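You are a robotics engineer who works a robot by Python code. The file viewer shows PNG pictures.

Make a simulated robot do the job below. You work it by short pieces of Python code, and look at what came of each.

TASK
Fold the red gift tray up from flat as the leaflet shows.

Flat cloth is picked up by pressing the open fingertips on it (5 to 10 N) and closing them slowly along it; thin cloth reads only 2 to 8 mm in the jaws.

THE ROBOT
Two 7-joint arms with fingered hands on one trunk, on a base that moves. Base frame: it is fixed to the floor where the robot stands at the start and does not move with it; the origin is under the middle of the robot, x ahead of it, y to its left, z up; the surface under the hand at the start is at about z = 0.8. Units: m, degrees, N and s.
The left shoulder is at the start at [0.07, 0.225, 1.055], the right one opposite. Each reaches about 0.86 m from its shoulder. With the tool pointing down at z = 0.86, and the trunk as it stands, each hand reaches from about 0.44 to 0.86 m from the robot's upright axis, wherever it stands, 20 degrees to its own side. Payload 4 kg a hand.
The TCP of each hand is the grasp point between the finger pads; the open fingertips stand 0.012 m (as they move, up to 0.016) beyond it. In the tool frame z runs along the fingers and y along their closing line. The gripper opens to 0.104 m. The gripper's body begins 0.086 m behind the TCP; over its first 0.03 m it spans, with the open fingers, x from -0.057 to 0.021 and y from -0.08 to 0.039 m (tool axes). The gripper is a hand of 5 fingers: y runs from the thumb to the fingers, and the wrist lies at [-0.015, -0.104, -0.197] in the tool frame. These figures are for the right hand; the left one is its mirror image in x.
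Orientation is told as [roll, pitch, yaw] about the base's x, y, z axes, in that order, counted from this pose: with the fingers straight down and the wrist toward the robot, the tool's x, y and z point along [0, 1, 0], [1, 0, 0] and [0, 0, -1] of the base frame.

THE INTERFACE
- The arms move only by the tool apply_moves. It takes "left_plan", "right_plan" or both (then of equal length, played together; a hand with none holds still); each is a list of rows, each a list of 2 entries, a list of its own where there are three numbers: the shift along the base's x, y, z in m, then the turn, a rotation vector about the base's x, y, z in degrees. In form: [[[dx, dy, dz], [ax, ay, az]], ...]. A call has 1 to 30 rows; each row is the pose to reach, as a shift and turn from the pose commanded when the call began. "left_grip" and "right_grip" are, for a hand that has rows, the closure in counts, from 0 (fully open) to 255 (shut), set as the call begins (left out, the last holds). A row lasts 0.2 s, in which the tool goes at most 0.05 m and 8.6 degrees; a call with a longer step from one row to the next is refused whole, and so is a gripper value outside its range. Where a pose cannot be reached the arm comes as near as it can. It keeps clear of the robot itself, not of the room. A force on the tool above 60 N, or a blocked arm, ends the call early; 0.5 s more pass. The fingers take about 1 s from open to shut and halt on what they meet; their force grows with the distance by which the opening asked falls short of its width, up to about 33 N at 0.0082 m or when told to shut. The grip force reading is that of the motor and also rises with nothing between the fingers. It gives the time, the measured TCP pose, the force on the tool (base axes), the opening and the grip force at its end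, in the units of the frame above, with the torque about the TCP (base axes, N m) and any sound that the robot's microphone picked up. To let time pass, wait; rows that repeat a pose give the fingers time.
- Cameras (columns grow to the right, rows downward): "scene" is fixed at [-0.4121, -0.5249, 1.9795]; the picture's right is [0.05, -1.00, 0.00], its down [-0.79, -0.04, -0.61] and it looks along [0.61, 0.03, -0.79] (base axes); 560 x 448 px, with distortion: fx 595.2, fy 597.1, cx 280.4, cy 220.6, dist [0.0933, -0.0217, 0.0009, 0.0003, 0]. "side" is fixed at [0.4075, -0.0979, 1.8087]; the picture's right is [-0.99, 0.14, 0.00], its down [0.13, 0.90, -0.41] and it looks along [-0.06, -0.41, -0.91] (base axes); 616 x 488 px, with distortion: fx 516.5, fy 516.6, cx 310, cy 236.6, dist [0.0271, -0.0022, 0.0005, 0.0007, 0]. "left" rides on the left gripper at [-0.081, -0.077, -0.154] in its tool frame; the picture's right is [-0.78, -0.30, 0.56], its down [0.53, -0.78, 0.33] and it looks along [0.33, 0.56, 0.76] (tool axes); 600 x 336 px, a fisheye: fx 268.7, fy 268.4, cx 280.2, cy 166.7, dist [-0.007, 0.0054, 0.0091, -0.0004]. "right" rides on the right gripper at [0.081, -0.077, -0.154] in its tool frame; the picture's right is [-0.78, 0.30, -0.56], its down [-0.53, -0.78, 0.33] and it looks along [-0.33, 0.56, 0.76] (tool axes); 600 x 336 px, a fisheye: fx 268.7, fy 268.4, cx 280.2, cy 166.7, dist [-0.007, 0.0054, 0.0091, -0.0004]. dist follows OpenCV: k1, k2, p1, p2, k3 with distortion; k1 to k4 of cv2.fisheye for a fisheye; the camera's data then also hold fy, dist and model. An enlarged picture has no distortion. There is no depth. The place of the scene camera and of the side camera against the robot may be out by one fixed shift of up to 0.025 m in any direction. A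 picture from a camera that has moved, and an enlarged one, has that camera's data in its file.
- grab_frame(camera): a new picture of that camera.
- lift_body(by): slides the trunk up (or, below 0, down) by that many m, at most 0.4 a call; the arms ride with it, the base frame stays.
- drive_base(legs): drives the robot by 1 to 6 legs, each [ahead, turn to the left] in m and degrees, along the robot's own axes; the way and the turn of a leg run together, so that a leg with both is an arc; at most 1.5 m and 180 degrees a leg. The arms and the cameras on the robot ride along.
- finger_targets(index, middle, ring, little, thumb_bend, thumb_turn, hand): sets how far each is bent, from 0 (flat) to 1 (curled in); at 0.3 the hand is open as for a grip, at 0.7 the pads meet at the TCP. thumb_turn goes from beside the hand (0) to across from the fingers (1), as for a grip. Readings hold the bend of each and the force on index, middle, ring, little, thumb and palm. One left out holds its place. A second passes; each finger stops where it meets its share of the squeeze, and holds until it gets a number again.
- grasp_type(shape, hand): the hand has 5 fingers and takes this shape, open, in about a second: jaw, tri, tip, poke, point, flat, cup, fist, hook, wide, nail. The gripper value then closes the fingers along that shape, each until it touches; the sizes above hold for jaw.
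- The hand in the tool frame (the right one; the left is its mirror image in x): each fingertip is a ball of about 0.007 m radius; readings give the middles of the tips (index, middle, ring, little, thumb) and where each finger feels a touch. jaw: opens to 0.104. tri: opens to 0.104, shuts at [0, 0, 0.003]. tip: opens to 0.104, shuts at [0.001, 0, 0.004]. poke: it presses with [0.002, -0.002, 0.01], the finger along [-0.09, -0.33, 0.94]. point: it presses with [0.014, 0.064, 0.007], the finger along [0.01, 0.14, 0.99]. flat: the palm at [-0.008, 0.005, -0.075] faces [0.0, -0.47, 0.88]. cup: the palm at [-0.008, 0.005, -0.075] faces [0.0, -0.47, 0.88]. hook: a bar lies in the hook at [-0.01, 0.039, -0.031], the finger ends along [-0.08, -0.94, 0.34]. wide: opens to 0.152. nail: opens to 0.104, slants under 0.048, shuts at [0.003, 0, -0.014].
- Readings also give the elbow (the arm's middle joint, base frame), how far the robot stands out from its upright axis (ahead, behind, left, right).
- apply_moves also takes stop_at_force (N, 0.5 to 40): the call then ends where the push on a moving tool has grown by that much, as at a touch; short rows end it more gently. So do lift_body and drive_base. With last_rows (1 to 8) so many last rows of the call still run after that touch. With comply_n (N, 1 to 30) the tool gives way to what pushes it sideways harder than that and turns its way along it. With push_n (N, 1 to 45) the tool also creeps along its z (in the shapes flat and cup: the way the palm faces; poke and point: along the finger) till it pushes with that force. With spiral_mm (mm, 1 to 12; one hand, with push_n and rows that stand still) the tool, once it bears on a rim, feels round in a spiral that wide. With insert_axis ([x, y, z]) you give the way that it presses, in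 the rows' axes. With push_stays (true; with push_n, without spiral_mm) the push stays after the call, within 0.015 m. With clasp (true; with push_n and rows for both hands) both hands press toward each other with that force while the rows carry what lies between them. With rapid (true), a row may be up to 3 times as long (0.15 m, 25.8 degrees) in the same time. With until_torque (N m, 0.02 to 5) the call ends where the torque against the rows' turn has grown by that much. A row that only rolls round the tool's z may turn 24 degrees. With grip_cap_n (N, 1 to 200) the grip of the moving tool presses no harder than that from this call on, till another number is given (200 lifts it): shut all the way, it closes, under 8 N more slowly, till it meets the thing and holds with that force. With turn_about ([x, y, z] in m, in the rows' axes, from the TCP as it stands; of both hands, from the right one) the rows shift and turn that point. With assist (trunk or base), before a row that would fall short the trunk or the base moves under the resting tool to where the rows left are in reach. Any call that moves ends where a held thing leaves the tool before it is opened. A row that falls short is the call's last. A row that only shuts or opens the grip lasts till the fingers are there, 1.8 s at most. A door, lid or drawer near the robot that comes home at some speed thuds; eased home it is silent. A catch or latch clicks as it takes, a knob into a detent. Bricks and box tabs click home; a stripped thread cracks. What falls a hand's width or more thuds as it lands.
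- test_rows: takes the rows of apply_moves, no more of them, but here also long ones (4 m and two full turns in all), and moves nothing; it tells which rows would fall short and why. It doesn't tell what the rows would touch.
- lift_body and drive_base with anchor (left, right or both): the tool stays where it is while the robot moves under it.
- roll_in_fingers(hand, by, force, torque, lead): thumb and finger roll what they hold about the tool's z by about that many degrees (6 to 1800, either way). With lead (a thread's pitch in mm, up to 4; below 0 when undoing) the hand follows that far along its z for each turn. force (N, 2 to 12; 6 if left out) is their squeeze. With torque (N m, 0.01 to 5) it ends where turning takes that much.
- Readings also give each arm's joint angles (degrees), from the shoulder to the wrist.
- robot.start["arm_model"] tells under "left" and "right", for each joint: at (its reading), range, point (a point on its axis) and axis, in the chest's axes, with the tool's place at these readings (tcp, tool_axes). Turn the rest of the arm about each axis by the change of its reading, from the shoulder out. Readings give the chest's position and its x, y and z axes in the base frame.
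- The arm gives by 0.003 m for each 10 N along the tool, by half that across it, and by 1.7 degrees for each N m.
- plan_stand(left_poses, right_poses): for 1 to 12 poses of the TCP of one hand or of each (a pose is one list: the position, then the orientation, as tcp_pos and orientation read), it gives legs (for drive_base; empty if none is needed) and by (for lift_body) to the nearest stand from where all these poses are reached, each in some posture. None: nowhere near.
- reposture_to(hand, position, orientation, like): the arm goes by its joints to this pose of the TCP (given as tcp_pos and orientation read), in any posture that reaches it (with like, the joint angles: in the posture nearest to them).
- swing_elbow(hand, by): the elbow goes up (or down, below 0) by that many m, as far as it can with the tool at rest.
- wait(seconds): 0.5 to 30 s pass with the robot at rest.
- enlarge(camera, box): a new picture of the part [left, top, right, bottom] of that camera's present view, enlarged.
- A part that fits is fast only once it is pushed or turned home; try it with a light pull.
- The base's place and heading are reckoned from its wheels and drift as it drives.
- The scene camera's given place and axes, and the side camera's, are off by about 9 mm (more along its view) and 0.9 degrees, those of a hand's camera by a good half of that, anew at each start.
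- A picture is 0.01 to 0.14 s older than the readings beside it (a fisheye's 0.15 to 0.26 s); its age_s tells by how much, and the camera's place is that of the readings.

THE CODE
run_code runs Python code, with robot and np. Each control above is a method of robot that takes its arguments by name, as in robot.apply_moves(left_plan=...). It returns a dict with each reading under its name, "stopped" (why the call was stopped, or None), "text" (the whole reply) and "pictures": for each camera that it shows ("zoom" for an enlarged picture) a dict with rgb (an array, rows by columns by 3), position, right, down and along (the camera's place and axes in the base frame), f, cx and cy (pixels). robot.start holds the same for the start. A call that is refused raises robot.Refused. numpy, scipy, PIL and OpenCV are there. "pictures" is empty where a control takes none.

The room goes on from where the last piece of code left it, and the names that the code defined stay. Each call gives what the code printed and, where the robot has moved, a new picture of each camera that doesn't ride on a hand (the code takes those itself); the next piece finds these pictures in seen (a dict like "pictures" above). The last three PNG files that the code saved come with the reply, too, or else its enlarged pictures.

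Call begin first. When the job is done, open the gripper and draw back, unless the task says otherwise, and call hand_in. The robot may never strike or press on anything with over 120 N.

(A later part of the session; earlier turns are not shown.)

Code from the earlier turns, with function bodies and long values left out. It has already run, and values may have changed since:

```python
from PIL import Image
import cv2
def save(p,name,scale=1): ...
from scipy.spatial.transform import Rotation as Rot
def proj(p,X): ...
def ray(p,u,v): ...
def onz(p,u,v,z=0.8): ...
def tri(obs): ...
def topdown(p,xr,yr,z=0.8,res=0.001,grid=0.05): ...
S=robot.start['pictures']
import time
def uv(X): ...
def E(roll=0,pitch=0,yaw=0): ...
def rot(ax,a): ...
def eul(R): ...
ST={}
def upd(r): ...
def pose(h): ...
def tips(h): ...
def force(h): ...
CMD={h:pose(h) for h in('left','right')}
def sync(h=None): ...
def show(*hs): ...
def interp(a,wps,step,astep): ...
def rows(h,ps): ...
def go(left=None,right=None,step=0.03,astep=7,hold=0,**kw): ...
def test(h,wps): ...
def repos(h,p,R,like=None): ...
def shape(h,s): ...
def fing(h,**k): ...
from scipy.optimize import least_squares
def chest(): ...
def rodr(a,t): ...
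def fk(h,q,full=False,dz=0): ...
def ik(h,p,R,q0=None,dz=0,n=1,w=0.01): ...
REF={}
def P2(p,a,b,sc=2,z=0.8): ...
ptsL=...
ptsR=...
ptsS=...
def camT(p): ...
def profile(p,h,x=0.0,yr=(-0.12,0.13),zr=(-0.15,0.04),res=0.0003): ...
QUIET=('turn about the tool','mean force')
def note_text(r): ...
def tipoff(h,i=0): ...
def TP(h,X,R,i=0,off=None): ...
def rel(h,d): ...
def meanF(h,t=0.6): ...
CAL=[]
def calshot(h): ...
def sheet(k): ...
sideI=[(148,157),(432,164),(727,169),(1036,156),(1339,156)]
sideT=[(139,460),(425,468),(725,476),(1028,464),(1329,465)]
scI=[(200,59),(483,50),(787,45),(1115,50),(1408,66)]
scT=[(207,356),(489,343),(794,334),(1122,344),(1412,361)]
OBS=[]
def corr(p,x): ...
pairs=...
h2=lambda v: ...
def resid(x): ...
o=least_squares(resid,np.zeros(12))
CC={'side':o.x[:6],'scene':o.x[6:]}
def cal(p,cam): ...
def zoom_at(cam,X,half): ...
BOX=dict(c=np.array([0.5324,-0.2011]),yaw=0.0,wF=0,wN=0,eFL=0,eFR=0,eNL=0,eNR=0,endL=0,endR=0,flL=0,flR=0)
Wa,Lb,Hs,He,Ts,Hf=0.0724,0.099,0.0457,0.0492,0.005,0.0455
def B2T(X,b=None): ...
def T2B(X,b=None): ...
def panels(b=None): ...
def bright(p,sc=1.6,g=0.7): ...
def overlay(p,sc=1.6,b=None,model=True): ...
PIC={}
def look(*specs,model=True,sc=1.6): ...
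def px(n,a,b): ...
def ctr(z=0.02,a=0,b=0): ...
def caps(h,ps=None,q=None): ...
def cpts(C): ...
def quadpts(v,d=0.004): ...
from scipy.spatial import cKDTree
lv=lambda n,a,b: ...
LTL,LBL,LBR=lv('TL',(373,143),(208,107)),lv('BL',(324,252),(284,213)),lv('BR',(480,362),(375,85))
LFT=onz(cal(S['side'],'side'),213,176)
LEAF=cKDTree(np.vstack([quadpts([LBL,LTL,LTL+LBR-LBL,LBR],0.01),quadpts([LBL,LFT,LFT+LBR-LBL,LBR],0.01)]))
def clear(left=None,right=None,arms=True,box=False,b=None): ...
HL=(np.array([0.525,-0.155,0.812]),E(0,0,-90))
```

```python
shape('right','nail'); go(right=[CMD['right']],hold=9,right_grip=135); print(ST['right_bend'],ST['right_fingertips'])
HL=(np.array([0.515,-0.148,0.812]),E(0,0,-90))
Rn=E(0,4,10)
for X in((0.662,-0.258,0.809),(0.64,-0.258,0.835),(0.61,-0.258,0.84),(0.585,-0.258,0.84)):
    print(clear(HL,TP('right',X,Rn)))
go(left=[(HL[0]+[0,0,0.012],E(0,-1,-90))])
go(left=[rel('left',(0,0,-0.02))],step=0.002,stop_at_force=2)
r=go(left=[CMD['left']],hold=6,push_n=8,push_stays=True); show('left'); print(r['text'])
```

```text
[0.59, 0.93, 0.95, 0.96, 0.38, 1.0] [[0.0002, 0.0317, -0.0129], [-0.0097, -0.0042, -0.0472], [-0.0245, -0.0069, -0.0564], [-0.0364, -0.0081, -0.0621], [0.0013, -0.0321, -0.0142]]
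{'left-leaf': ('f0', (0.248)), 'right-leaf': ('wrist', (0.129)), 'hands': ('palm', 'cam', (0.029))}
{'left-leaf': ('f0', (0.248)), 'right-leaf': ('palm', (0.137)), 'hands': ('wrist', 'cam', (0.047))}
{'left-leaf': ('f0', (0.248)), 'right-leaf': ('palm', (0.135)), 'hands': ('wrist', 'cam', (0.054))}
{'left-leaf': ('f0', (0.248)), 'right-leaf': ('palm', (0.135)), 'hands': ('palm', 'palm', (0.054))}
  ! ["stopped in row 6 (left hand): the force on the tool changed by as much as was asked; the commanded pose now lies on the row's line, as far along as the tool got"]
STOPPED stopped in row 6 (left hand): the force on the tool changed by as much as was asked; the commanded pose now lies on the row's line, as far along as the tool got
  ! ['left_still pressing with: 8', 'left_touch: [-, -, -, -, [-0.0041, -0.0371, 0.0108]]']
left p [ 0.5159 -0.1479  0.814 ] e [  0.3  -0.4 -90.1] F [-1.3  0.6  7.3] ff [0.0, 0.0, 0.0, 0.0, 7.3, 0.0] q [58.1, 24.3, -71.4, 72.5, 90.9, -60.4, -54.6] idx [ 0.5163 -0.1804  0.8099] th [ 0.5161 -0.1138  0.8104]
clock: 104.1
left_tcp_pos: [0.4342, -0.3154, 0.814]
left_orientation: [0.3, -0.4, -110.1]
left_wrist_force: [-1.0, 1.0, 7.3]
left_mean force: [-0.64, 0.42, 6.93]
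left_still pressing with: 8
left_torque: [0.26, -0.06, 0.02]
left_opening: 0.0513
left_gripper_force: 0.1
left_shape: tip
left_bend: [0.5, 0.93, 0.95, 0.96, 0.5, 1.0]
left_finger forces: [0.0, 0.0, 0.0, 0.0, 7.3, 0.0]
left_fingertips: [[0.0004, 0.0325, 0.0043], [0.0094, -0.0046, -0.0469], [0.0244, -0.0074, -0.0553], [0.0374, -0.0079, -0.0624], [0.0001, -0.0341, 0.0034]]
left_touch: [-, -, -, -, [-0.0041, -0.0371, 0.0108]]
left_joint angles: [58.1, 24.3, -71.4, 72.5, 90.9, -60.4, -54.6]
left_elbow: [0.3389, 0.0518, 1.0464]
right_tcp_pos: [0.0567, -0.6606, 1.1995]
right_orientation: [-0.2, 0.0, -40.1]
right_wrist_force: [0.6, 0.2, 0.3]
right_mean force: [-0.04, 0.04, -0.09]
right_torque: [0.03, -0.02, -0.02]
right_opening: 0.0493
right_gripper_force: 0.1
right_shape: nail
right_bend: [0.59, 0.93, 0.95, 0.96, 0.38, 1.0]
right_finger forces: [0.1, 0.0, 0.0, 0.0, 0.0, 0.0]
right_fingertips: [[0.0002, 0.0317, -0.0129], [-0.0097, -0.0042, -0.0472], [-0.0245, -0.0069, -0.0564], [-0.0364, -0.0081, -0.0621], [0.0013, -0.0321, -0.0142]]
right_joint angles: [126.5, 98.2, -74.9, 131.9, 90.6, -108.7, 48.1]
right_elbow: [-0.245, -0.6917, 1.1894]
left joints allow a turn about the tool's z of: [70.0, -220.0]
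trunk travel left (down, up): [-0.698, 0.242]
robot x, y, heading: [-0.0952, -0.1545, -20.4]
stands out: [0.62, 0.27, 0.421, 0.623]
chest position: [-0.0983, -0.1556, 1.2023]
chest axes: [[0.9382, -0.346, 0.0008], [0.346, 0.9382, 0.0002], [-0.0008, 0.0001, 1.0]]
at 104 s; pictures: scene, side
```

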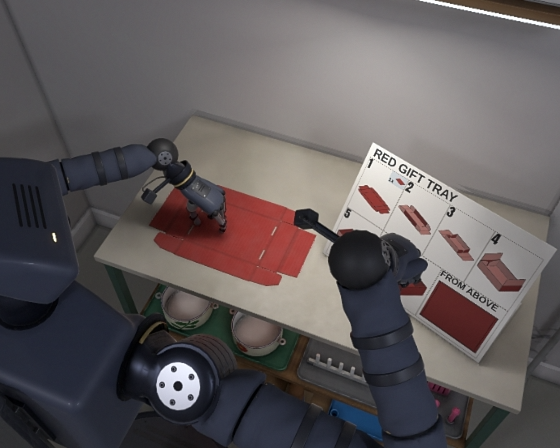

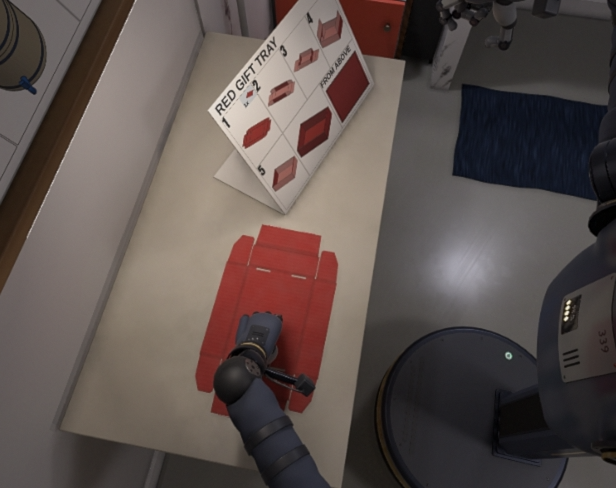

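```python
QUIET+=('stopped in row','still pressing')
go(left=[(CMD['left'][0],E(0,2.5,-90))],astep=1,hold=6,push_n=10,push_stays=True); show('left')
go(right=[((0.42,-0.40,1.15),E(0,0,10)),((0.58,-0.29,1.0),Rn),TP('right',(0.665,-0.258,0.90),Rn),TP('right',(0.665,-0.258,0.822),Rn)],hold=2); show()
print(clear())
go(right=[rel('right',(0,0,-0.02))],step=0.0015,stop_at_force=1.5); print(meanF('right')); show()
look(('right',tips('right')[0],0.05),('side',tips('right')[0],0.1),('left',tips('right')[0],0.1))
```

```text
! ['left_touch: [[-0.0027, 0.0347, 0.0125], -, -, -, -]']
left p [ 0.5159 -0.1481  0.815 ] e [  0.1   1.2 -89.9] F [ 0.9  0.3 10.5] ff [10.5, 0.1, 0.0, 0.1, 0.0, 0.0] q [58.9, 23.6, -72.0, 72.3, 89.6, -61.1, -52.7] idx [ 0.5163 -0.1805  0.81  ] th [ 0.5168 -0.1141  0.8127]
  ! ['left_touch: [[-0.0027, 0.0349, 0.0123], -, -, -, -]']
left p [ 0.5161 -0.1475  0.8151] e [  0.1   1.2 -89.9] F [ 0.8  1.5 11.1] ff [10.1, 0.1, 0.0, 0.1, 0.1, 0.1] q [58.9, 23.7, -72.0, 72.3, 89.6, -61.1, -52.7] idx [ 0.5158 -0.1809  0.8103] th [ 0.517  -0.1135  0.8128]
right p [ 0.6336 -0.2652  0.8103] e [-0.4  4.   9.9] F [-0.1  0.3 -0.4] ff [0.0, 0.0, 0.0, 0.1, 0.0, 0.0] q [76.1, 19.5, -101.6, 65.7, 56.3, -46.7, 53.4] idx [ 0.6656 -0.2593  0.821 ] th [ 0.6028 -0.2691  0.8267]
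{'left-leaf': ('f0', (0.247)), 'right-leaf': ('wrist', (0.131)), 'hands': ('palm', 'cam', (0.035))}
  ! ['left_touch: [[-0.0024, 0.0352, 0.0122], -, -, -, -]']
STOPPED stopped in row 12 (right hand): the force on the tool changed by as much as was asked; the commanded pose now lies on the row's line, as far along as the tool got
[ 0.1897349  -0.22891192 -0.14      ]
left p [ 0.5156 -0.1477  0.8149] e [  0.2   1.2 -89.9] F [-0.2  1.6 10.6] ff [9.6, 0.1, 0.1, 0.0, 0.1, 0.0] q [58.9, 23.7, -72.0, 72.3, 89.6, -61.2, -52.7] idx [ 0.5154 -0.1811  0.8101] th [ 0.5165 -0.1137  0.8126]
right p [ 0.6346 -0.2639  0.7969] e [-0.4  4.   9.9] F [-0.5  0.7  0.2] ff [0.0, 0.0, 0.0, 0.0, 0.1, 0.0] q [74.6, 18.6, -101.5, 63.6, 55.5, -45.5, 53.1] idx [ 0.6671 -0.2572  0.8075] th [ 0.6038 -0.2678  0.8133]
at 116 s; pictures: scene, side, a.png, b.png, c.png
```

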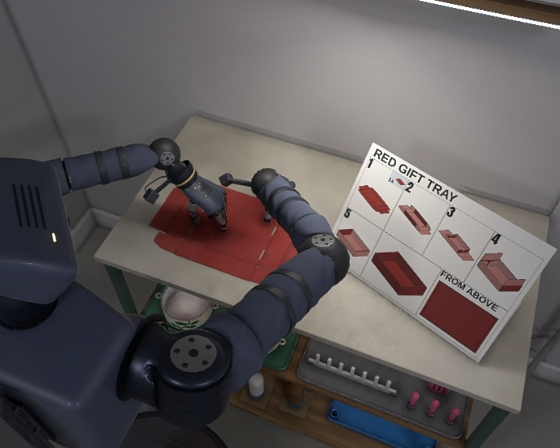

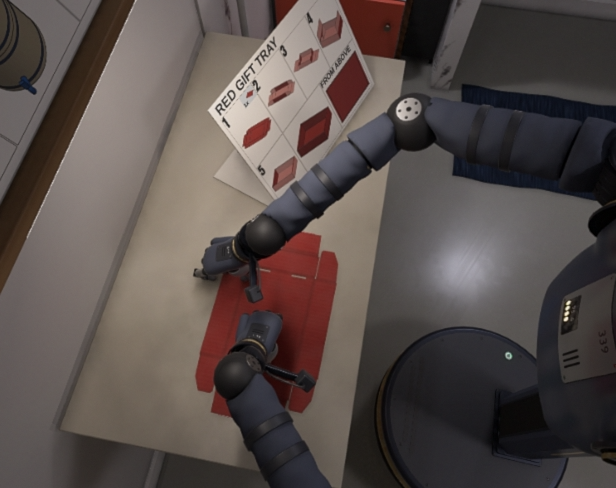

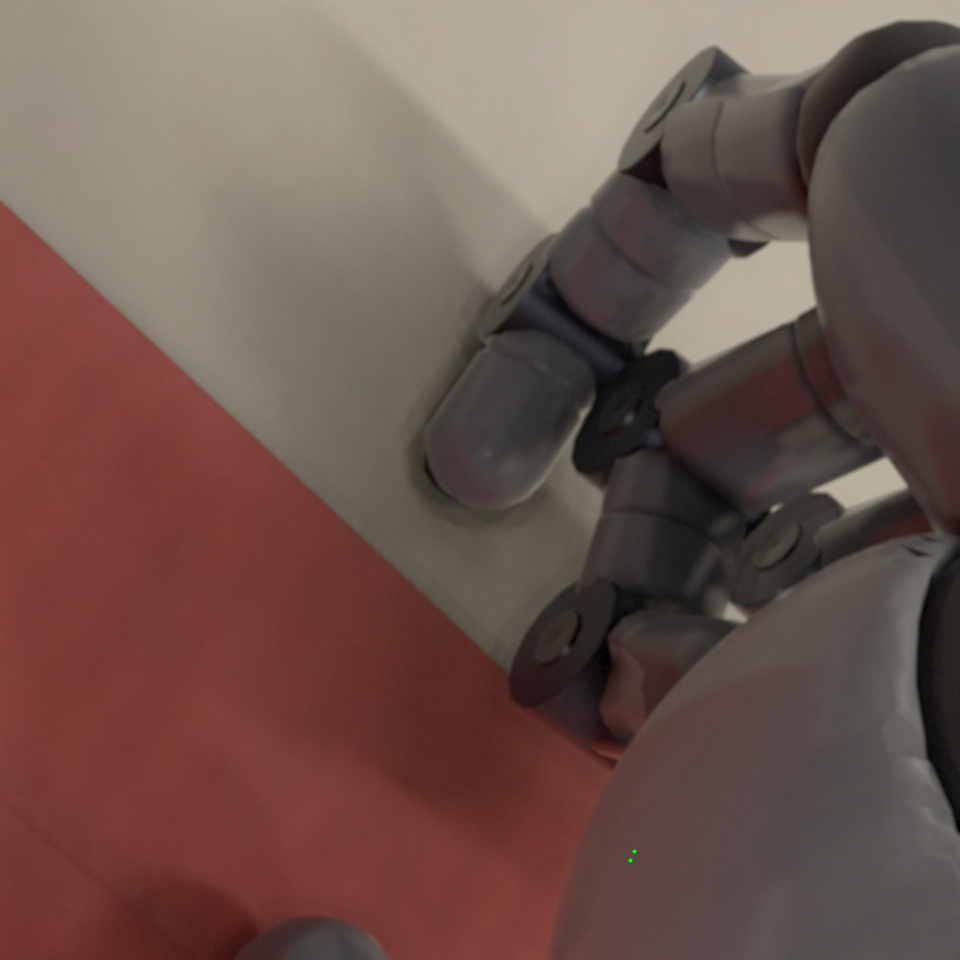

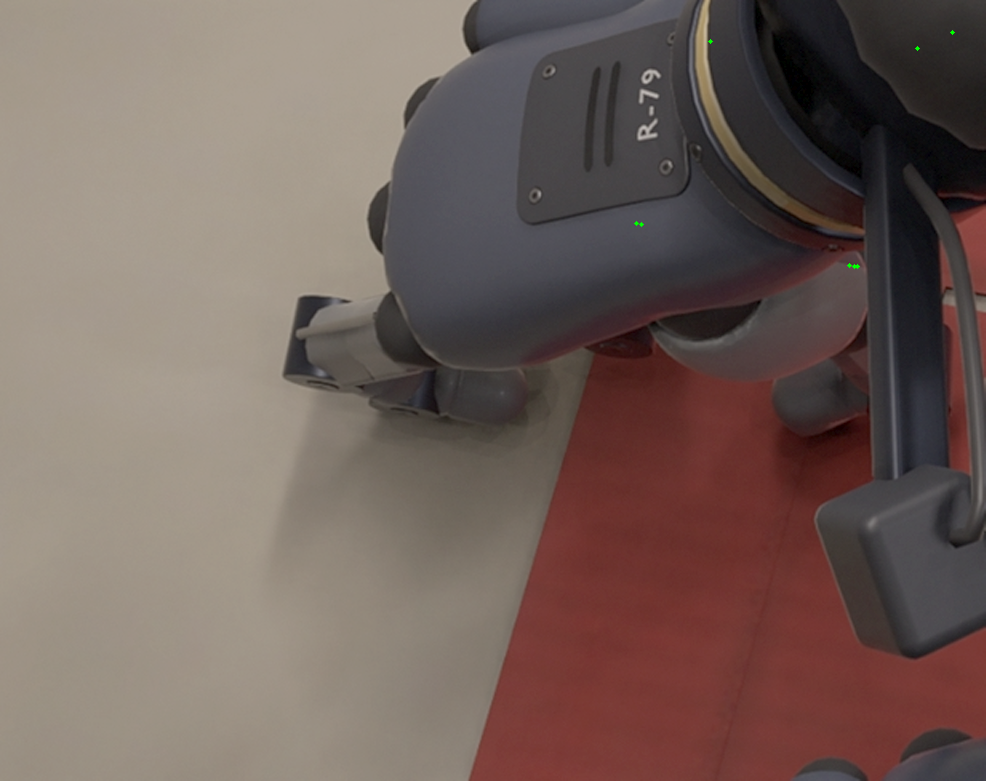

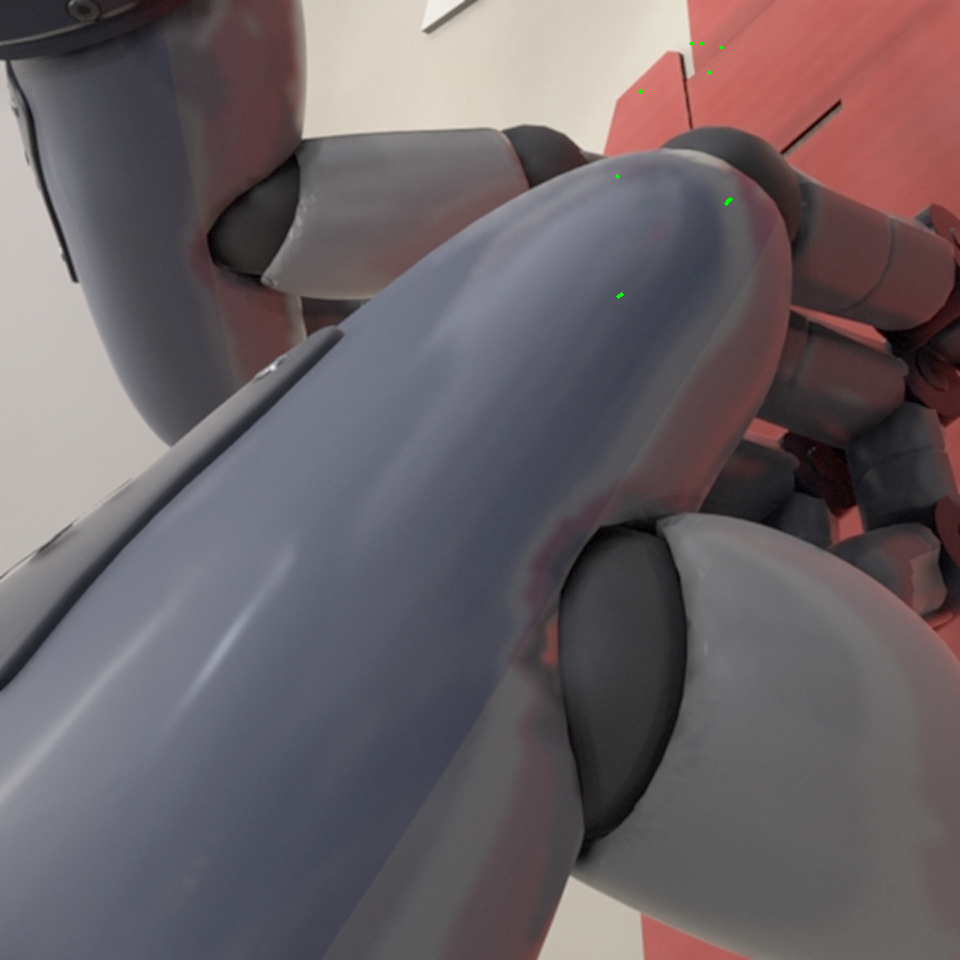

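```python
QUIET+=('_touch',)
def turn(h,ax,a,d=(0,0,0)): return (CMD[h][0]+np.array(d,float),rot(ax,a)@CMD[h][1])
def balance(h,N=10,n=5):
    for i in range(n):
        f=ST[h+'_finger forces']; d=f[0]-f[4]
        if min(f[0],f[4])>0.25*N: break
        ax=CMD[h][1][:,0]; a=np.clip(-0.7*d/N,-0.8,0.8)
        # turn so that the index side rises if it bears more
        y=CMD[h][1][:,1]; sg=np.sign(np.cross(ax,y)[2])
        Rr=Rot.from_rotvec(-ax*sg*np.radians(a)).as_matrix()
        go(**{h:[(CMD[h][0],Rr@CMD[h][1])]},hold=4,push_n=N,push_stays=True)
    show(h)
balance('left')
def st(h,i=0): print(h[0],'tip',tips(h)[i].round(4),'F',force(h).round(1),'ff',ST[h+'_finger forces'],ST.get(h+'_touch') if max(ST[h+'_finger forces'])>0.3 else '')
go(right=[CMD['right']],hold=5,push_n=2.5); st('right')
for i in range(7):
    go(right=[rel('right',(-0.002,0,0))],step=0.001,hold=1,push_n=2.5); st('right'); 
    if force('right')[0]>5: break
st('left')
look(('right',tips('right')[0],0.04),('side',tips('right')[0],0.09))
```

```text
left p [ 0.5158 -0.1488  0.8132] e [  0.   -0.5 -89.9] F [-0.6  0.5 12.3] ff [0.0, 0.0, 0.0, 0.0, 11.7, 0.1] q [58.0, 24.1, -71.1, 72.4, 90.6, -60.6, -54.2] idx [ 0.515  -0.1819  0.8095] th [ 0.5161 -0.115   0.81  ]
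r tip [ 0.6658 -0.2578  0.8081] F [ 2.1 -0.5  3.4] ff [2.9, 0.1, 0.1, 0.1, 0.0, 0.1] [[0.0046, 0.0294, -0.0057], None, None, None, None]
r tip [ 0.664  -0.2584  0.8077] F [0.1 0.3 2.5] ff [2.7, 0.0, 0.1, 0.0, 0.0, 0.1] [[0.0038, 0.0288, -0.005], None, None, None, None]
r tip [ 0.6619 -0.2577  0.8084] F [0.8 0.5 3. ] ff [3.5, 0.0, 0.0, 0.0, 0.0, 0.1] [[0.0041, 0.0289, -0.0045], None, None, None, None]
r tip [ 0.6603 -0.2593  0.8085] F [1.1 0.4 3. ] ff [2.6, 0.1, 0.0, 0.0, 0.1, 0.0] [[0.0037, 0.0281, -0.0046], None, None, None, None]
r tip [ 0.6582 -0.2585  0.8083] F [0.4 0.4 3. ] ff [3.0, 0.1, 0.0, 0.1, 0.0, 0.0] [[0.0051, 0.0282, -0.0062], None, None, None, None]
r tip [ 0.6564 -0.2568  0.8084] F [ 0.8 -0.2  3.2] ff [2.8, 0.1, 0.0, 0.0, 0.1, 0.0] [[0.0038, 0.0289, -0.005], None, None, None, None]
r tip [ 0.6531 -0.2576  0.8083] F [ 1.8 -1.1  1.3] ff [2.6, 0.1, 0.0, 0.0, 0.0, 0.1] [[0.0035, 0.0285, -0.006], None, None, None, None]
r tip [ 0.6521 -0.2577  0.8071] F [ 2.9 -0.9  2.8] ff [4.8, 0.0, 0.0, 0.0, 0.1, 0.0] [[0.0048, 0.0301, -0.0059], None, None, None, None]
l tip [ 0.5157 -0.1813  0.8098] F [-1.9  0.8  8.5] ff [4.3, 0.1, 0.0, 0.0, 5.1, 0.1] [[-0.003, 0.0357, 0.0117], None, None, None, [-0.0042, -0.038, 0.0119]]
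at 131 s; pictures: scene, side, a.png, b.png
```

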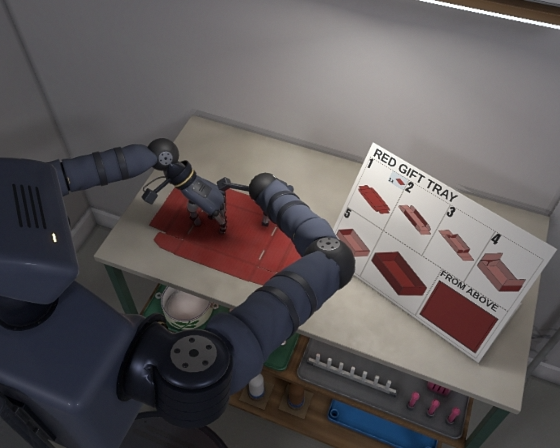

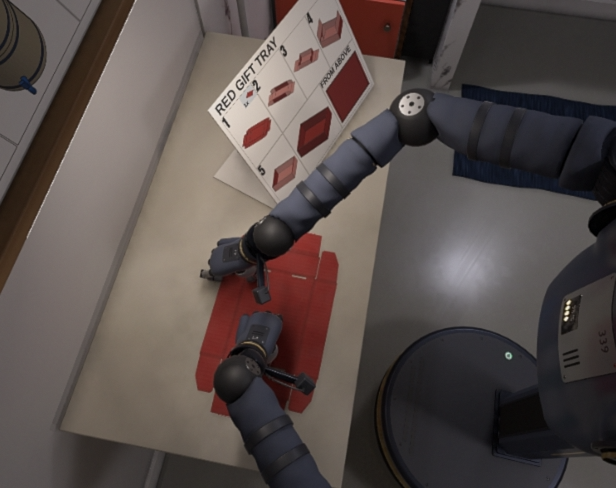

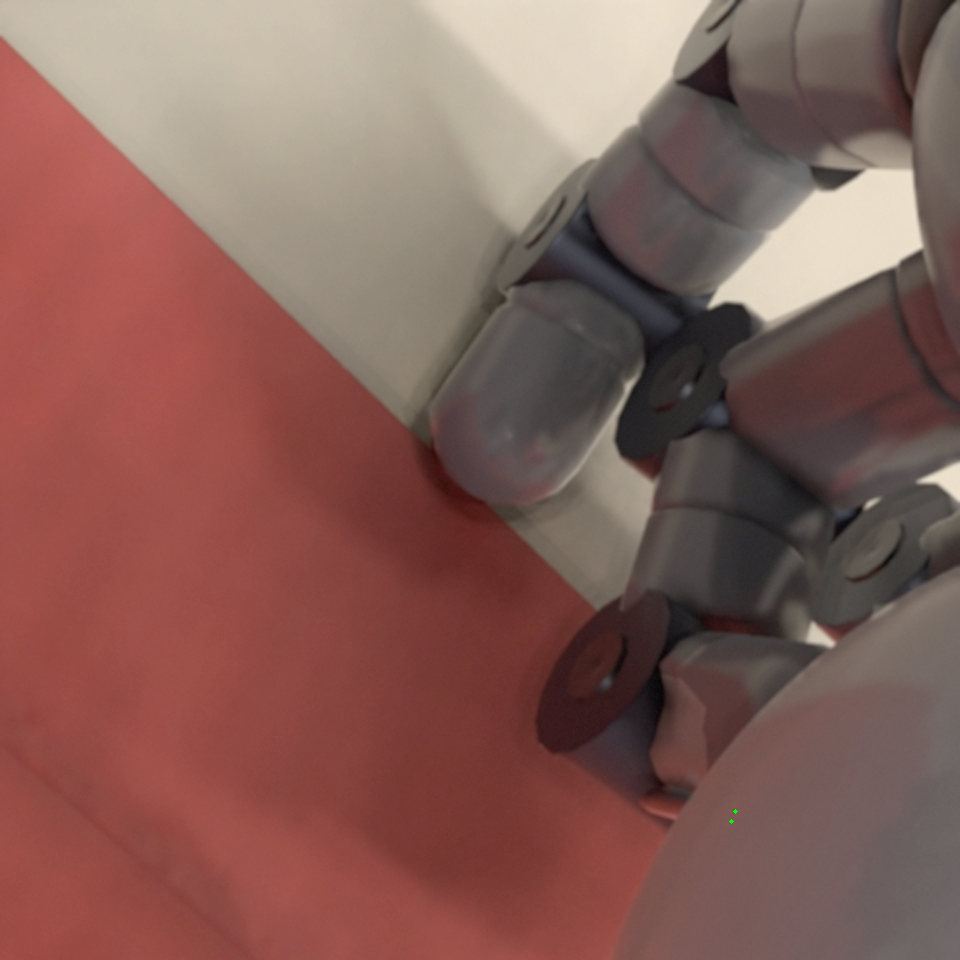

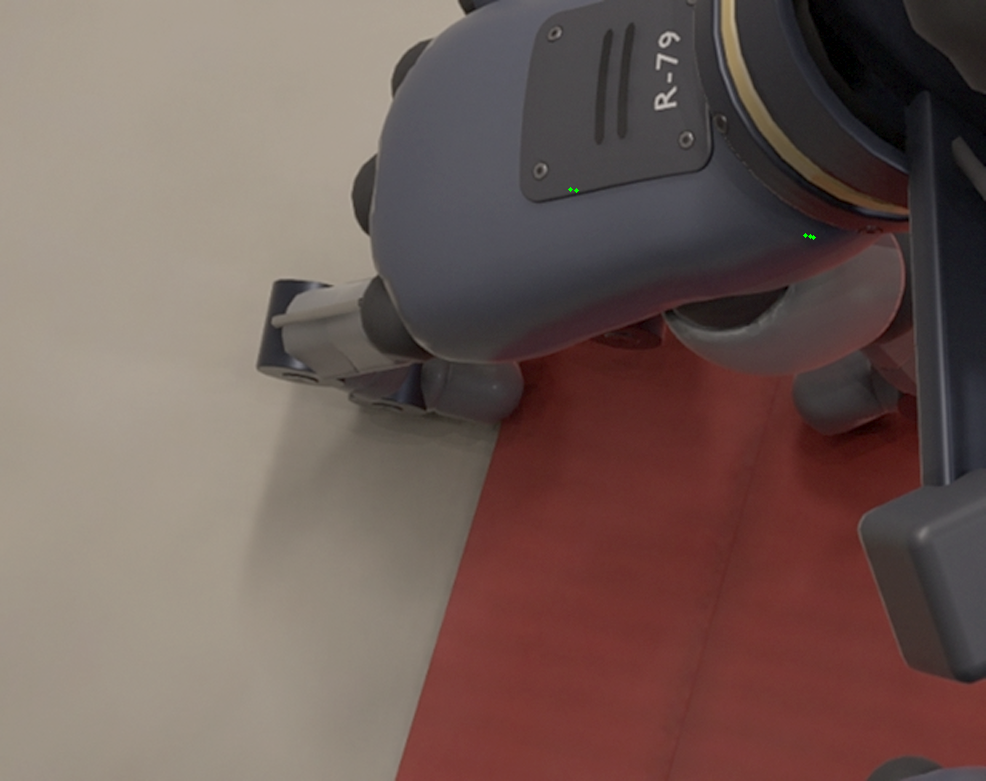

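```python
p0,Rq=CMD['right']; p0=p0.copy()
def arcp(th,r=0.0457,inw=0.0): 
    t=np.radians(th); return p0+np.array([(r-inw)*np.cos(t)-r,0,(r-inw)*np.sin(t)])
for th in (4,8,14,20):
    go(right=[(arcp(th,inw=0.0008),Rq)],step=0.0015,hold=2); st('right'); st('left')
look(('right',tips('right')[0],0.06),('side',ctr(0,0.05,0),0.2),('scene',ctr(0,0.05,0),0.2))
```

```text
r tip [ 0.652  -0.2586  0.8088] F [ 3.1 -0.9 -1.3] ff [2.5, 0.0, 0.0, 0.0, 0.0, 0.1] [[0.0039, 0.0294, -0.0056], None, None, None, None]
l tip [ 0.5156 -0.1802  0.8093] F [-1.3 -0.2 10.5] ff [0.8, 0.0, 0.1, 0.0, 9.9, 0.1] [[-0.0034, 0.0353, 0.0119], None, None, None, [-0.005, -0.0382, 0.0118]]
r tip [ 0.6493 -0.258   0.8134] F [-0.2  0.5 -0.1] ff [0.0, 0.0, 0.0, 0.0, 0.1, 0.0] 
l tip [ 0.516  -0.1815  0.8091] F [-1.1  1.2  9.9] ff [3.6, 0.1, 0.2, 0.1, 5.6, 0.0] [[-0.0029, 0.036, 0.0121], None, None, None, [-0.0047, -0.0375, 0.0117]]
r tip [ 0.6477 -0.2582  0.8169] F [ 0.7 -0.1  1.4] ff [0.1, 0.0, 0.0, 0.0, 0.1, 0.0] 
l tip [ 0.5157 -0.1805  0.8092] F [-1.2  0.1 10.1] ff [0.5, 0.1, 0.0, 0.0, 9.7, 0.0] [[-0.0034, 0.035, 0.0123], None, None, None, [-0.0037, -0.0368, 0.0115]]
r tip [ 0.6476 -0.2578  0.8232] F [ 0.3 -0.5  0.3] ff [0.1, 0.0, 0.1, 0.0, 0.1, 0.0] 
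l tip [ 0.516  -0.1818  0.8097] F [-2.1  0.4  9.6] ff [0.0, 0.1, 0.1, 0.0, 10.3, 0.1] [None, None, None, None, [-0.0037, -0.0384, 0.0124]]
at 136 s; pictures: scene, side, a.png, b.png, c.png
```

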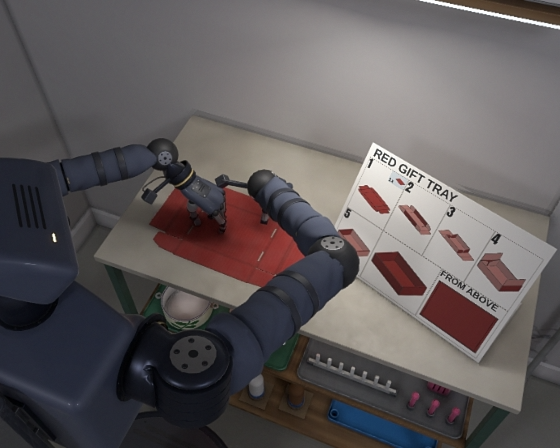

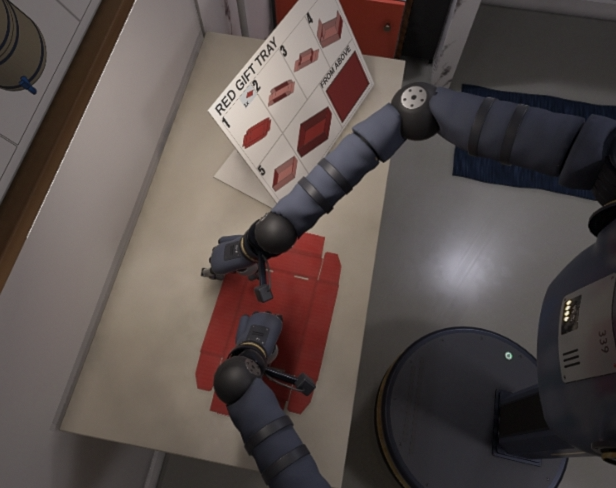

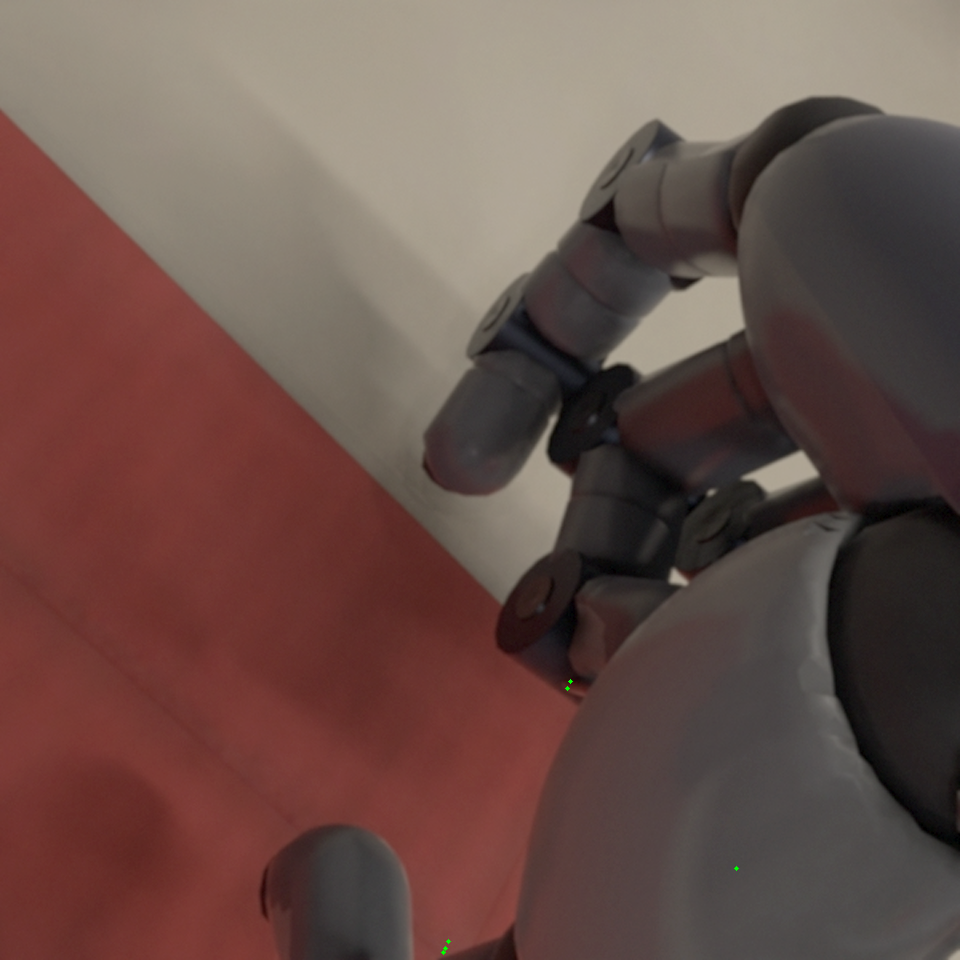

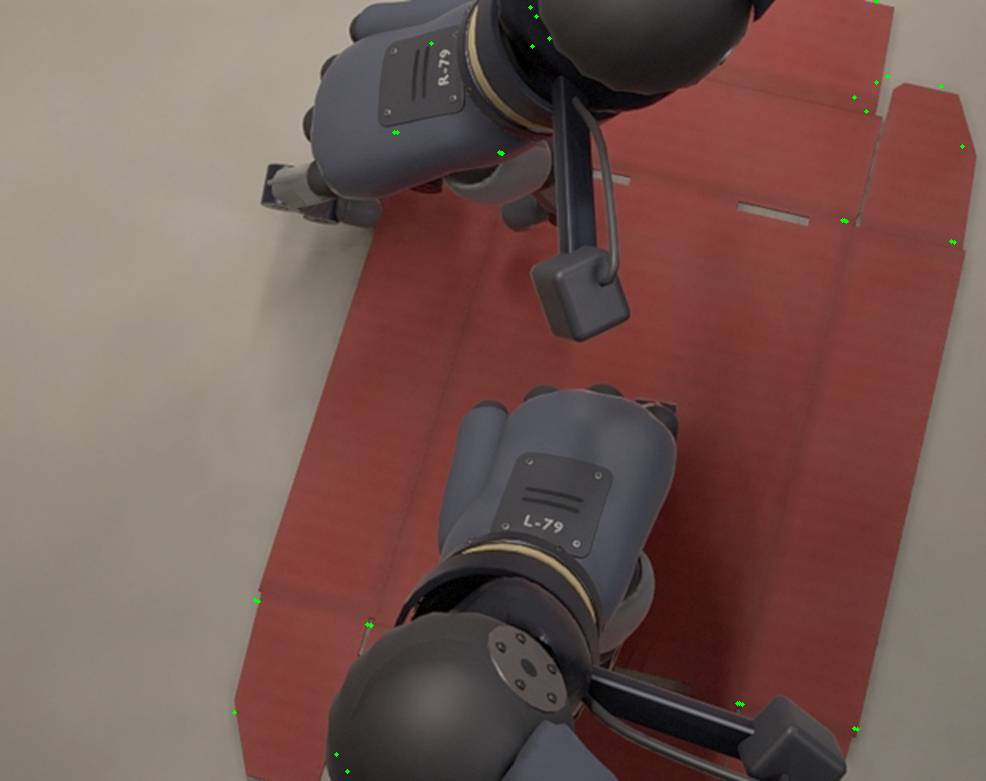

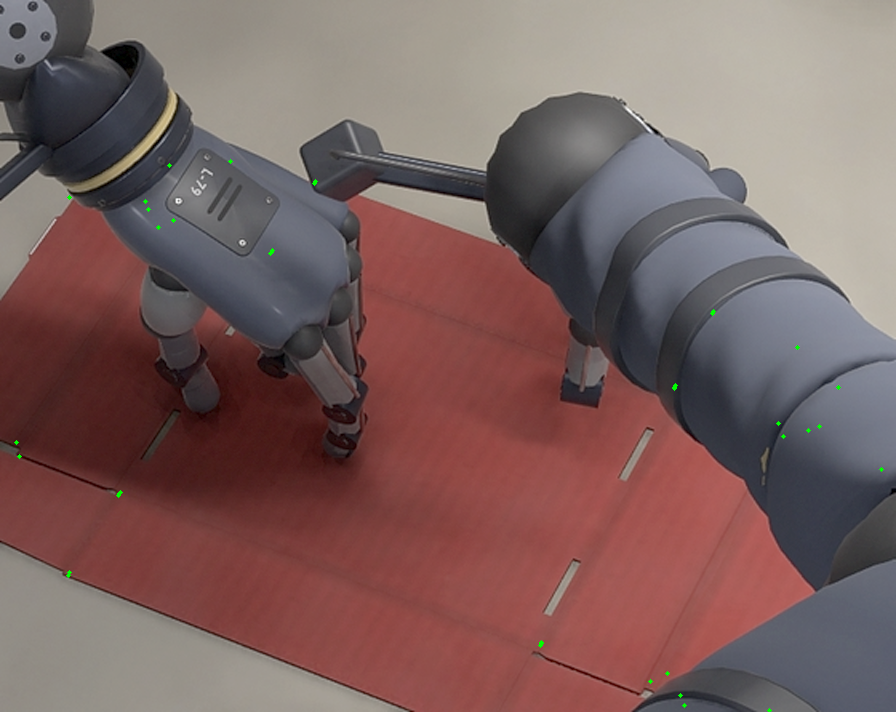

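```python
def masks(p):
    a=np.asarray(p['rgb']).astype(np.float32); r_,g,b=a[...,0],a[...,1],a[...,2]
    red=(r_>1.7*g)&(r_>35)
    tab=(~red)&(r_-b>0.085*r_)&(g>b*1.03)&(r_>55)
    valid=cv2.morphologyEx((red|tab).astype(np.uint8),cv2.MORPH_CLOSE,np.ones((3,3),np.uint8))
    valid=cv2.erode(valid,np.ones((5,5),np.uint8))
    return red.astype(np.float32),valid.astype(np.float32)
SLOTS=[np.array([[a0,k*.0982,.0015],[a1,k*.0982,.0015],[a1,k*.0946,.0015],[a0,k*.0946,.0015]]) for k in(1,-1) for a0,a1 in((.0225,.053),(-.053,-.0225))]
def render(p,b,ss=3):
    H,W=p['rgb'].shape[:2]; im=np.zeros((H*ss,W*ss),np.uint8); P=panels(b)
    f=lambda v,c:cv2.fillPoly(im,[np.round(((proj(p,v)+.5)*ss-.5)*16).astype(np.int32)],c,shift=4)
    f(P['base'],255)
    for s in SLOTS: f(B2T(s,b),0)
    for k,v in P.items():
        if k!='base': f(v,255)
    for m in 'LR': f(np.array([P['end'+m][1],P['end'+m][2],P['fl'+m][3],P['fl'+m][0]]),255)
    return cv2.resize(im,(W,H),interpolation=cv2.INTER_AREA).astype(np.float32)/255
def fit(ps,keys=(),pose_=True,blurs=(8,3,1.2),b0=None):
    global BOX
    b0=dict(b0 or BOX); M=[masks(p) for p in ps]; keys=list(keys)
    def mk(x):
        b=dict(b0); j=0
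        if pose_: b['c']=b0['c']+x[:2]*0.001; b['yaw']=b0['yaw']+x[2]*0.5; j=3
        for k,v in zip(keys,x[j:]): b[k]=b0[k]+v*1.5
        return b
    x=np.zeros(len(keys)+3*pose_)
    for s in blurs:
        def res(x):
            b=mk(x); return np.concatenate([cv2.GaussianBlur(v*(render(p,b)-r_),(0,0),s)[::2,::2].ravel() for p,(r_,v) in zip(ps,M)])
        for it in range(6):
            r0=res(x); J=np.stack([(res(x+e*0.7)-res(x-e*0.7))/1.4 for e in np.eye(len(x))],1)
            A=J.T@J; dx=-np.linalg.solve(A+np.eye(len(x))*(0.02+1e-4*np.trace(A)/len(x)),J.T@r0); dx=np.clip(dx,-8,8)
            for k in range(4):
                if (res(x+dx)**2).sum()<=(r0**2).sum(): break
                dx/=2
            else: break
            x=x+dx
            if abs(dx).max()<0.1: break
    BOX=mk(x); print('fit',{k:np.round(v,4).tolist() if k=='c' else round(float(v),1) for k,v in BOX.items()},'res',round(float((res(x)**2).sum()),1))
def survey(keys=(),half=0.23,pose_=True,extra=None,**kw):
    ps=[zoom_at('side',ctr(),half*1.1),zoom_at('scene',ctr(),half*0.95)]
    fit(ps,keys,pose_,**kw)
    for p,n in zip(ps,'ab'): PIC[n]=(p,1.6); Image.fromarray(overlay(p)).save(n+'.png')
    if extra:
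        p=zoom_at(*extra); PIC['c']=(p,1.6); Image.fromarray(overlay(p,model=False)).save('c.png')
go(right=[rel('right',(0.02,-0.01,0.04))],left=[rel('left',(0,0,0.03))],step=0.01)
t0=time.time(); survey(); print(time.time()-t0)
go(left=[CMD['left']],left_grip=0,hold=4); print(ST['left_fingertips'])
for lean in (0,15,25):
  HL=(np.array([0.485,-0.185,0.812]),rot('y',-lean)@E(0,0,-90))
  for X in((0.655,-0.25,0.809),(0.635,-0.25,0.835),(0.61,-0.25,0.84),(0.585,-0.25,0.84)):
    print(lean,clear(HL,TP('right',X,Rn)))
```

```text
off left 0.0062 0.2
fit {'c': [0.5298, -0.2015], 'yaw': -1.6, 'wF': 0.0, 'wN': 0.0, 'eFL': 0.0, 'eFR': 0.0, 'eNL': 0.0, 'eNR': 0.0, 'endL': 0.0, 'endR': 0.0, 'flL': 0.0, 'flR': 0.0} res 96.9
5.689018964767456
off left 0.0063 0.2
[[0.0, 0.0578, 0.0032], [0.0094, -0.0046, -0.0469], [0.0244, -0.0074, -0.0553], [0.0374, -0.0079, -0.0624], [0.0, -0.0598, 0.0007]]
0 {'left-leaf': ('f0', (0.197)), 'right-leaf': ('wrist', (0.137)), 'hands': ('wrist', 'cam', (0.006))}
0 {'left-leaf': ('f0', (0.197)), 'right-leaf': ('palm', (0.144)), 'hands': ('wrist', 'cam', (0.01))}
0 {'left-leaf': ('f0', (0.197)), 'right-leaf': ('palm', (0.142)), 'hands': ('wrist', 'cam', (0.01))}
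0 {'left-leaf': ('f0', (0.197)), 'right-leaf': ('palm', (0.142)), 'hands': ('palm', 'thumb', (0.012))}
15 {'left-leaf': ('f0', (0.197)), 'right-leaf': ('wrist', (0.137)), 'hands': ('palm', 'cam', (0.023))}
15 {'left-leaf': ('f0', (0.197)), 'right-leaf': ('palm', (0.144)), 'hands': ('wrist', 'cam', (0.026))}
15 {'left-leaf': ('f0', (0.197)), 'right-leaf': ('palm', (0.142)), 'hands': ('wrist', 'cam', (0.017))}
15 {'left-leaf': ('f0', (0.197)), 'right-leaf': ('palm', (0.142)), 'hands': ('wrist', 'cam', (0.011))}
25 {'left-leaf': ('f0', (0.197)), 'right-leaf': ('wrist', (0.137)), 'hands': ('palm', 'cam', (0.036))}
25 {'left-leaf': ('f0', (0.197)), 'right-leaf': ('palm', (0.144)), 'hands': ('palm', 'cam', (0.042))}
25 {'left-leaf': ('f0', (0.197)), 'right-leaf': ('palm', (0.142)), 'hands': ('wrist', 'cam', (0.031))}
25 {'left-leaf': ('f0', (0.197)), 'right-leaf': ('palm', (0.142)), 'hands': ('wrist', 'cam', (0.019))}
at 145 s; pictures: scene, side, a.png, b.png
```

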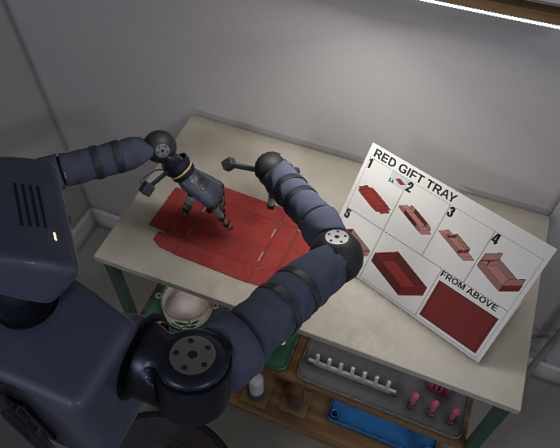

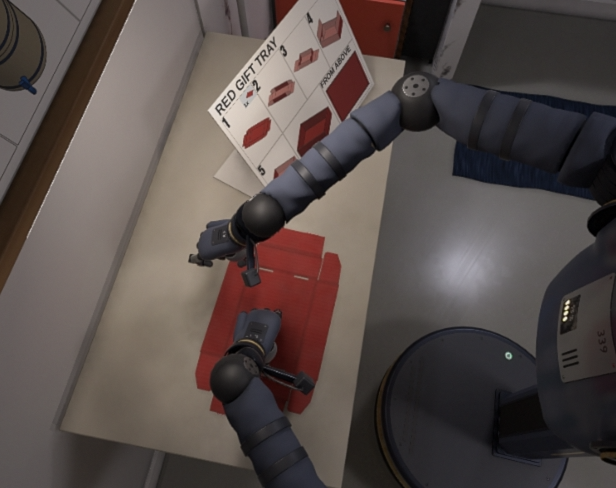

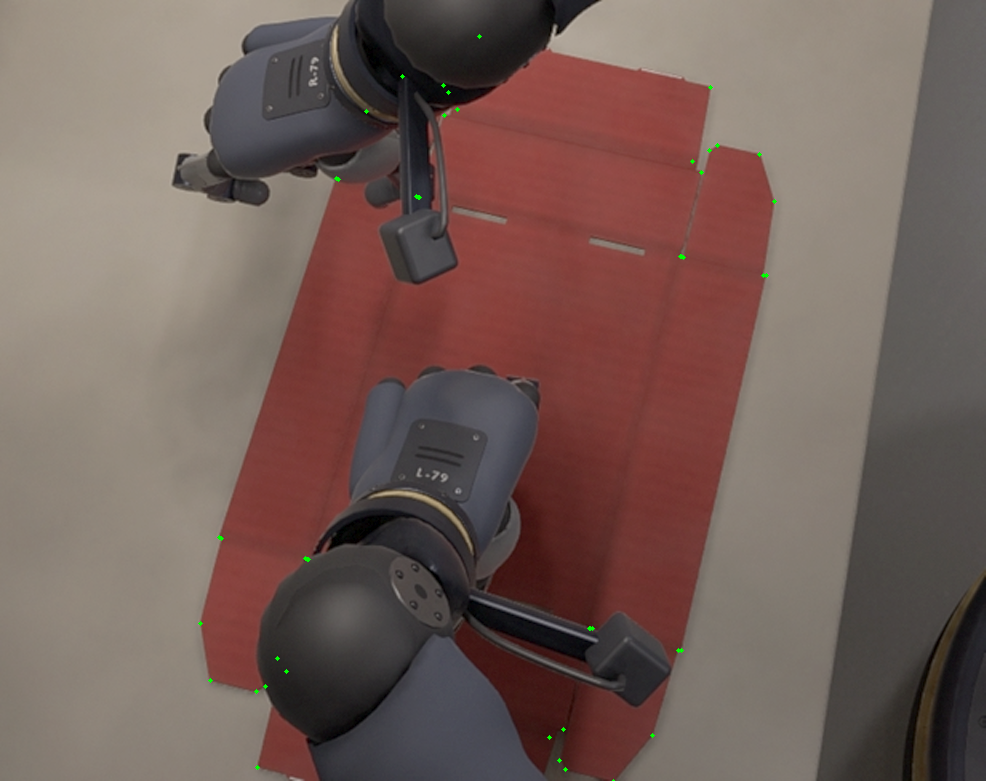

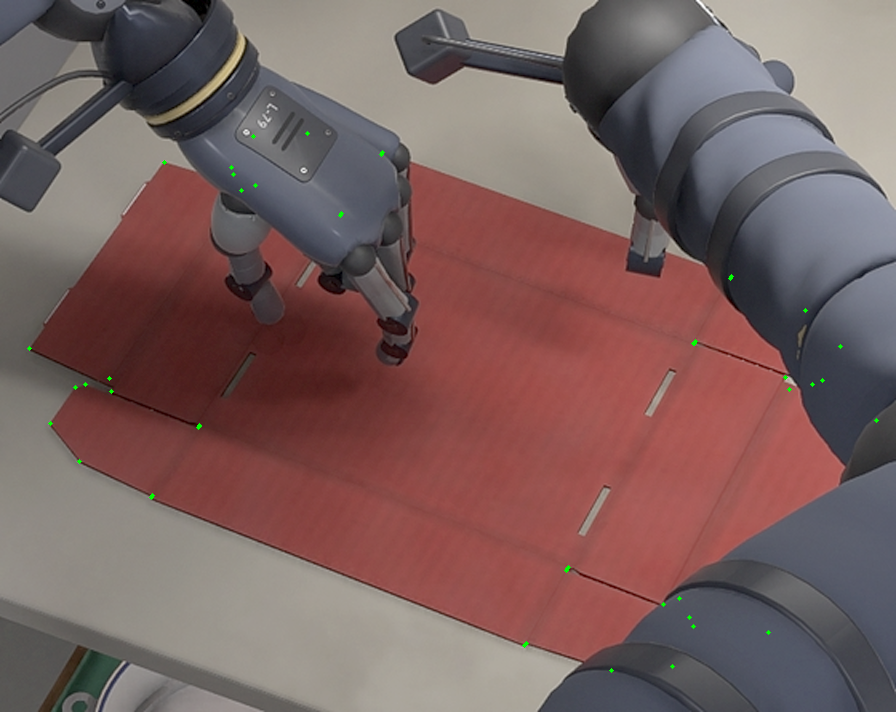

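```python
def press(h,N=14,n=8,bal=True):
    for i in range(n):
        F=meanF(h,0.5)[2]; f=ST[h+'_finger forces']; d=(f[0]-f[4])/max(f[0]+f[4],1)
        if abs(F-N)<0.2*N and (abs(d)<0.45 or not bal): break
        p,R=CMD[h]; dz=np.clip((F-N)*0.0003,-0.003,0.003)
        if bal and F>3 and abs(d)>0.3:
            y=R[:,1]; ax=np.cross(y,[0,0,1.]); ax/=np.linalg.norm(ax)   # + turn raises the index side
            R=Rot.from_rotvec(ax*np.radians(0.8*d)).as_matrix()@R
        go(**{h:[(p+[0,0,dz],R)]},hold=1)
    print(h,'pressing',force(h).round(1),ST[h+'_finger forces'])
def touch(h,d,N=1.5,step=0.0015):
    r=go(**{h:[rel(h,d)]},step=step,stop_at_force=N); return r['stopped'] is not None
_go=go
def go(left=None,right=None,**kw):
    import io,contextlib
    buf=io.StringIO()
    with contextlib.redirect_stdout(buf): r=_go(left,right,**kw)
    for l in buf.getvalue().splitlines():
        if l.startswith('STOPPED') and 'as much as was asked' in l: continue
        print(l)
    return r
sync()
Rh=rot('y',-15)@E(0,0,-90)
go(left=[((0.483,-0.185,0.84),Rh),((0.483,-0.185,0.822),Rh)],hold=2); sync('left'); show('left')
print(touch('left',(0,0,-0.02),2)); press('left',16)
def B(a,b,z): return B2T([a,b,z])
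go(right=[TP('right',B(Wa+Hs+0.012,-0.048,0.03),Rn),TP('right',B(Wa+Hs+0.012,-0.048,0.014),Rn)],hold=2); print(clear())
print(touch('right',(0,0,-0.012),1.5))
go(right=[CMD['right']],hold=5,push_n=3); st('right')
for i in range(9):
    go(right=[rel('right',(-0.002,0,0))],step=0.001,hold=1,push_n=3); st('right'); print(T2B(tips('right')[0])[0]-Wa-Hs)
    if force('right')[0]>4.5: break
st('left')
look(('right',tips('right')[0],0.03),('side',ctr(0,0.05,0),0.2))
```

```text
left p [ 0.4817 -0.1861  0.8218] e [ 14.6  -0.1 -90.1] F [-0.1 -0.4  0.7] ff [0.1, 0.1, 0.0, 0.0, 0.0, 0.0] q [55.2, 28.1, -75.3, 93.0, 68.0, -49.8, -36.7] idx [ 0.4824 -0.2439  0.8188] th [ 0.482  -0.1263  0.821 ]
True
off left 0.0057 1.0
off left 0.0072 0.9
left pressing [ 0.3  0.  13. ] [4.9, 0.0, 0.1, 0.1, 8.2, 0.1]
{'left-leaf': ('f0', (0.202)), 'right-leaf': ('wrist', (0.135)), 'hands': ('palm', 'cam', (0.032))}
True
r tip [ 0.6611 -0.2524  0.8068] F [-0.1 -0.   3.6] ff [3.6, 0.0, 0.1, 0.1, 0.1, 0.0] [[0.0044, 0.0294, -0.005], None, None, None, None]
r tip [ 0.6577 -0.253   0.8065] F [0.8 0.3 1.9] ff [2.4, 0.1, 0.0, 0.1, 0.0, 0.0] [[0.005, 0.0292, -0.0059], None, None, None, None]
0.011167394102401092
r tip [ 0.6565 -0.2539  0.8091] F [ 0.3 -1.3  3.4] ff [3.5, 0.0, 0.0, 0.1, 0.1, 0.0] [[0.0034, 0.0284, -0.0049], None, None, None, None]
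0.009997778808796938
r tip [ 0.654  -0.2534  0.806 ] F [1.  0.4 3. ] ff [3.3, 0.1, 0.0, 0.0, 0.1, 0.0] [[0.0034, 0.0292, -0.0057], None, None, None, None]
0.007479248709593746
r tip [ 0.6518 -0.2529  0.8054] F [1.5 0.  3.6] ff [3.0, 0.0, 0.0, 0.0, 0.0, 0.0] [[0.005, 0.0289, -0.006], None, None, None, None]
0.005229409444037374
r tip [ 0.6501 -0.2533  0.807 ] F [ 0.3 -0.5  3.5] ff [2.6, 0.0, 0.0, 0.0, 0.1, 0.0] [[0.0039, 0.029, -0.0056], None, None, None, None]
0.0035752958513241354
r tip [ 0.6479 -0.2527  0.8065] F [0.6 0.6 1.3] ff [2.8, 0.0, 0.1, 0.0, 0.1, 0.0] [[0.0038, 0.0294, -0.007], None, None, None, None]
0.0013339716559821954
r tip [ 0.6466 -0.2535  0.8069] F [2.1 0.6 4.1] ff [4.5, 0.0, 0.1, 0.0, 0.0, 0.0] [[0.0039, 0.0298, -0.005], None, None, None, None]
9.484698627793692e-05
r tip [ 0.6452 -0.2528  0.8059] F [ 1.9 -0.   2.2] ff [3.4, 0.0, 0.0, 0.0, 0.1, 0.0] [[0.004, 0.0289, -0.005], None, None, None, None]
-0.0013121058468823013
r tip [ 0.6419 -0.253   0.8084] F [ 1.7 -0.   2.2] ff [3.6, 0.0, 0.0, 0.1, 0.0, 0.0] [[0.0043, 0.0289, -0.0066], None, None, None, None]
-0.0046284191329966015
l tip [ 0.4826 -0.2452  0.8096] F [-1.4  0.1  2.9] ff [0.1, 0.1, 0.0, 0.0, 2.9, 0.0] [None, None, None, None, [-0.0055, -0.0628, 0.0081]]
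at 181 s; pictures: scene, side, a.png, b.png
```

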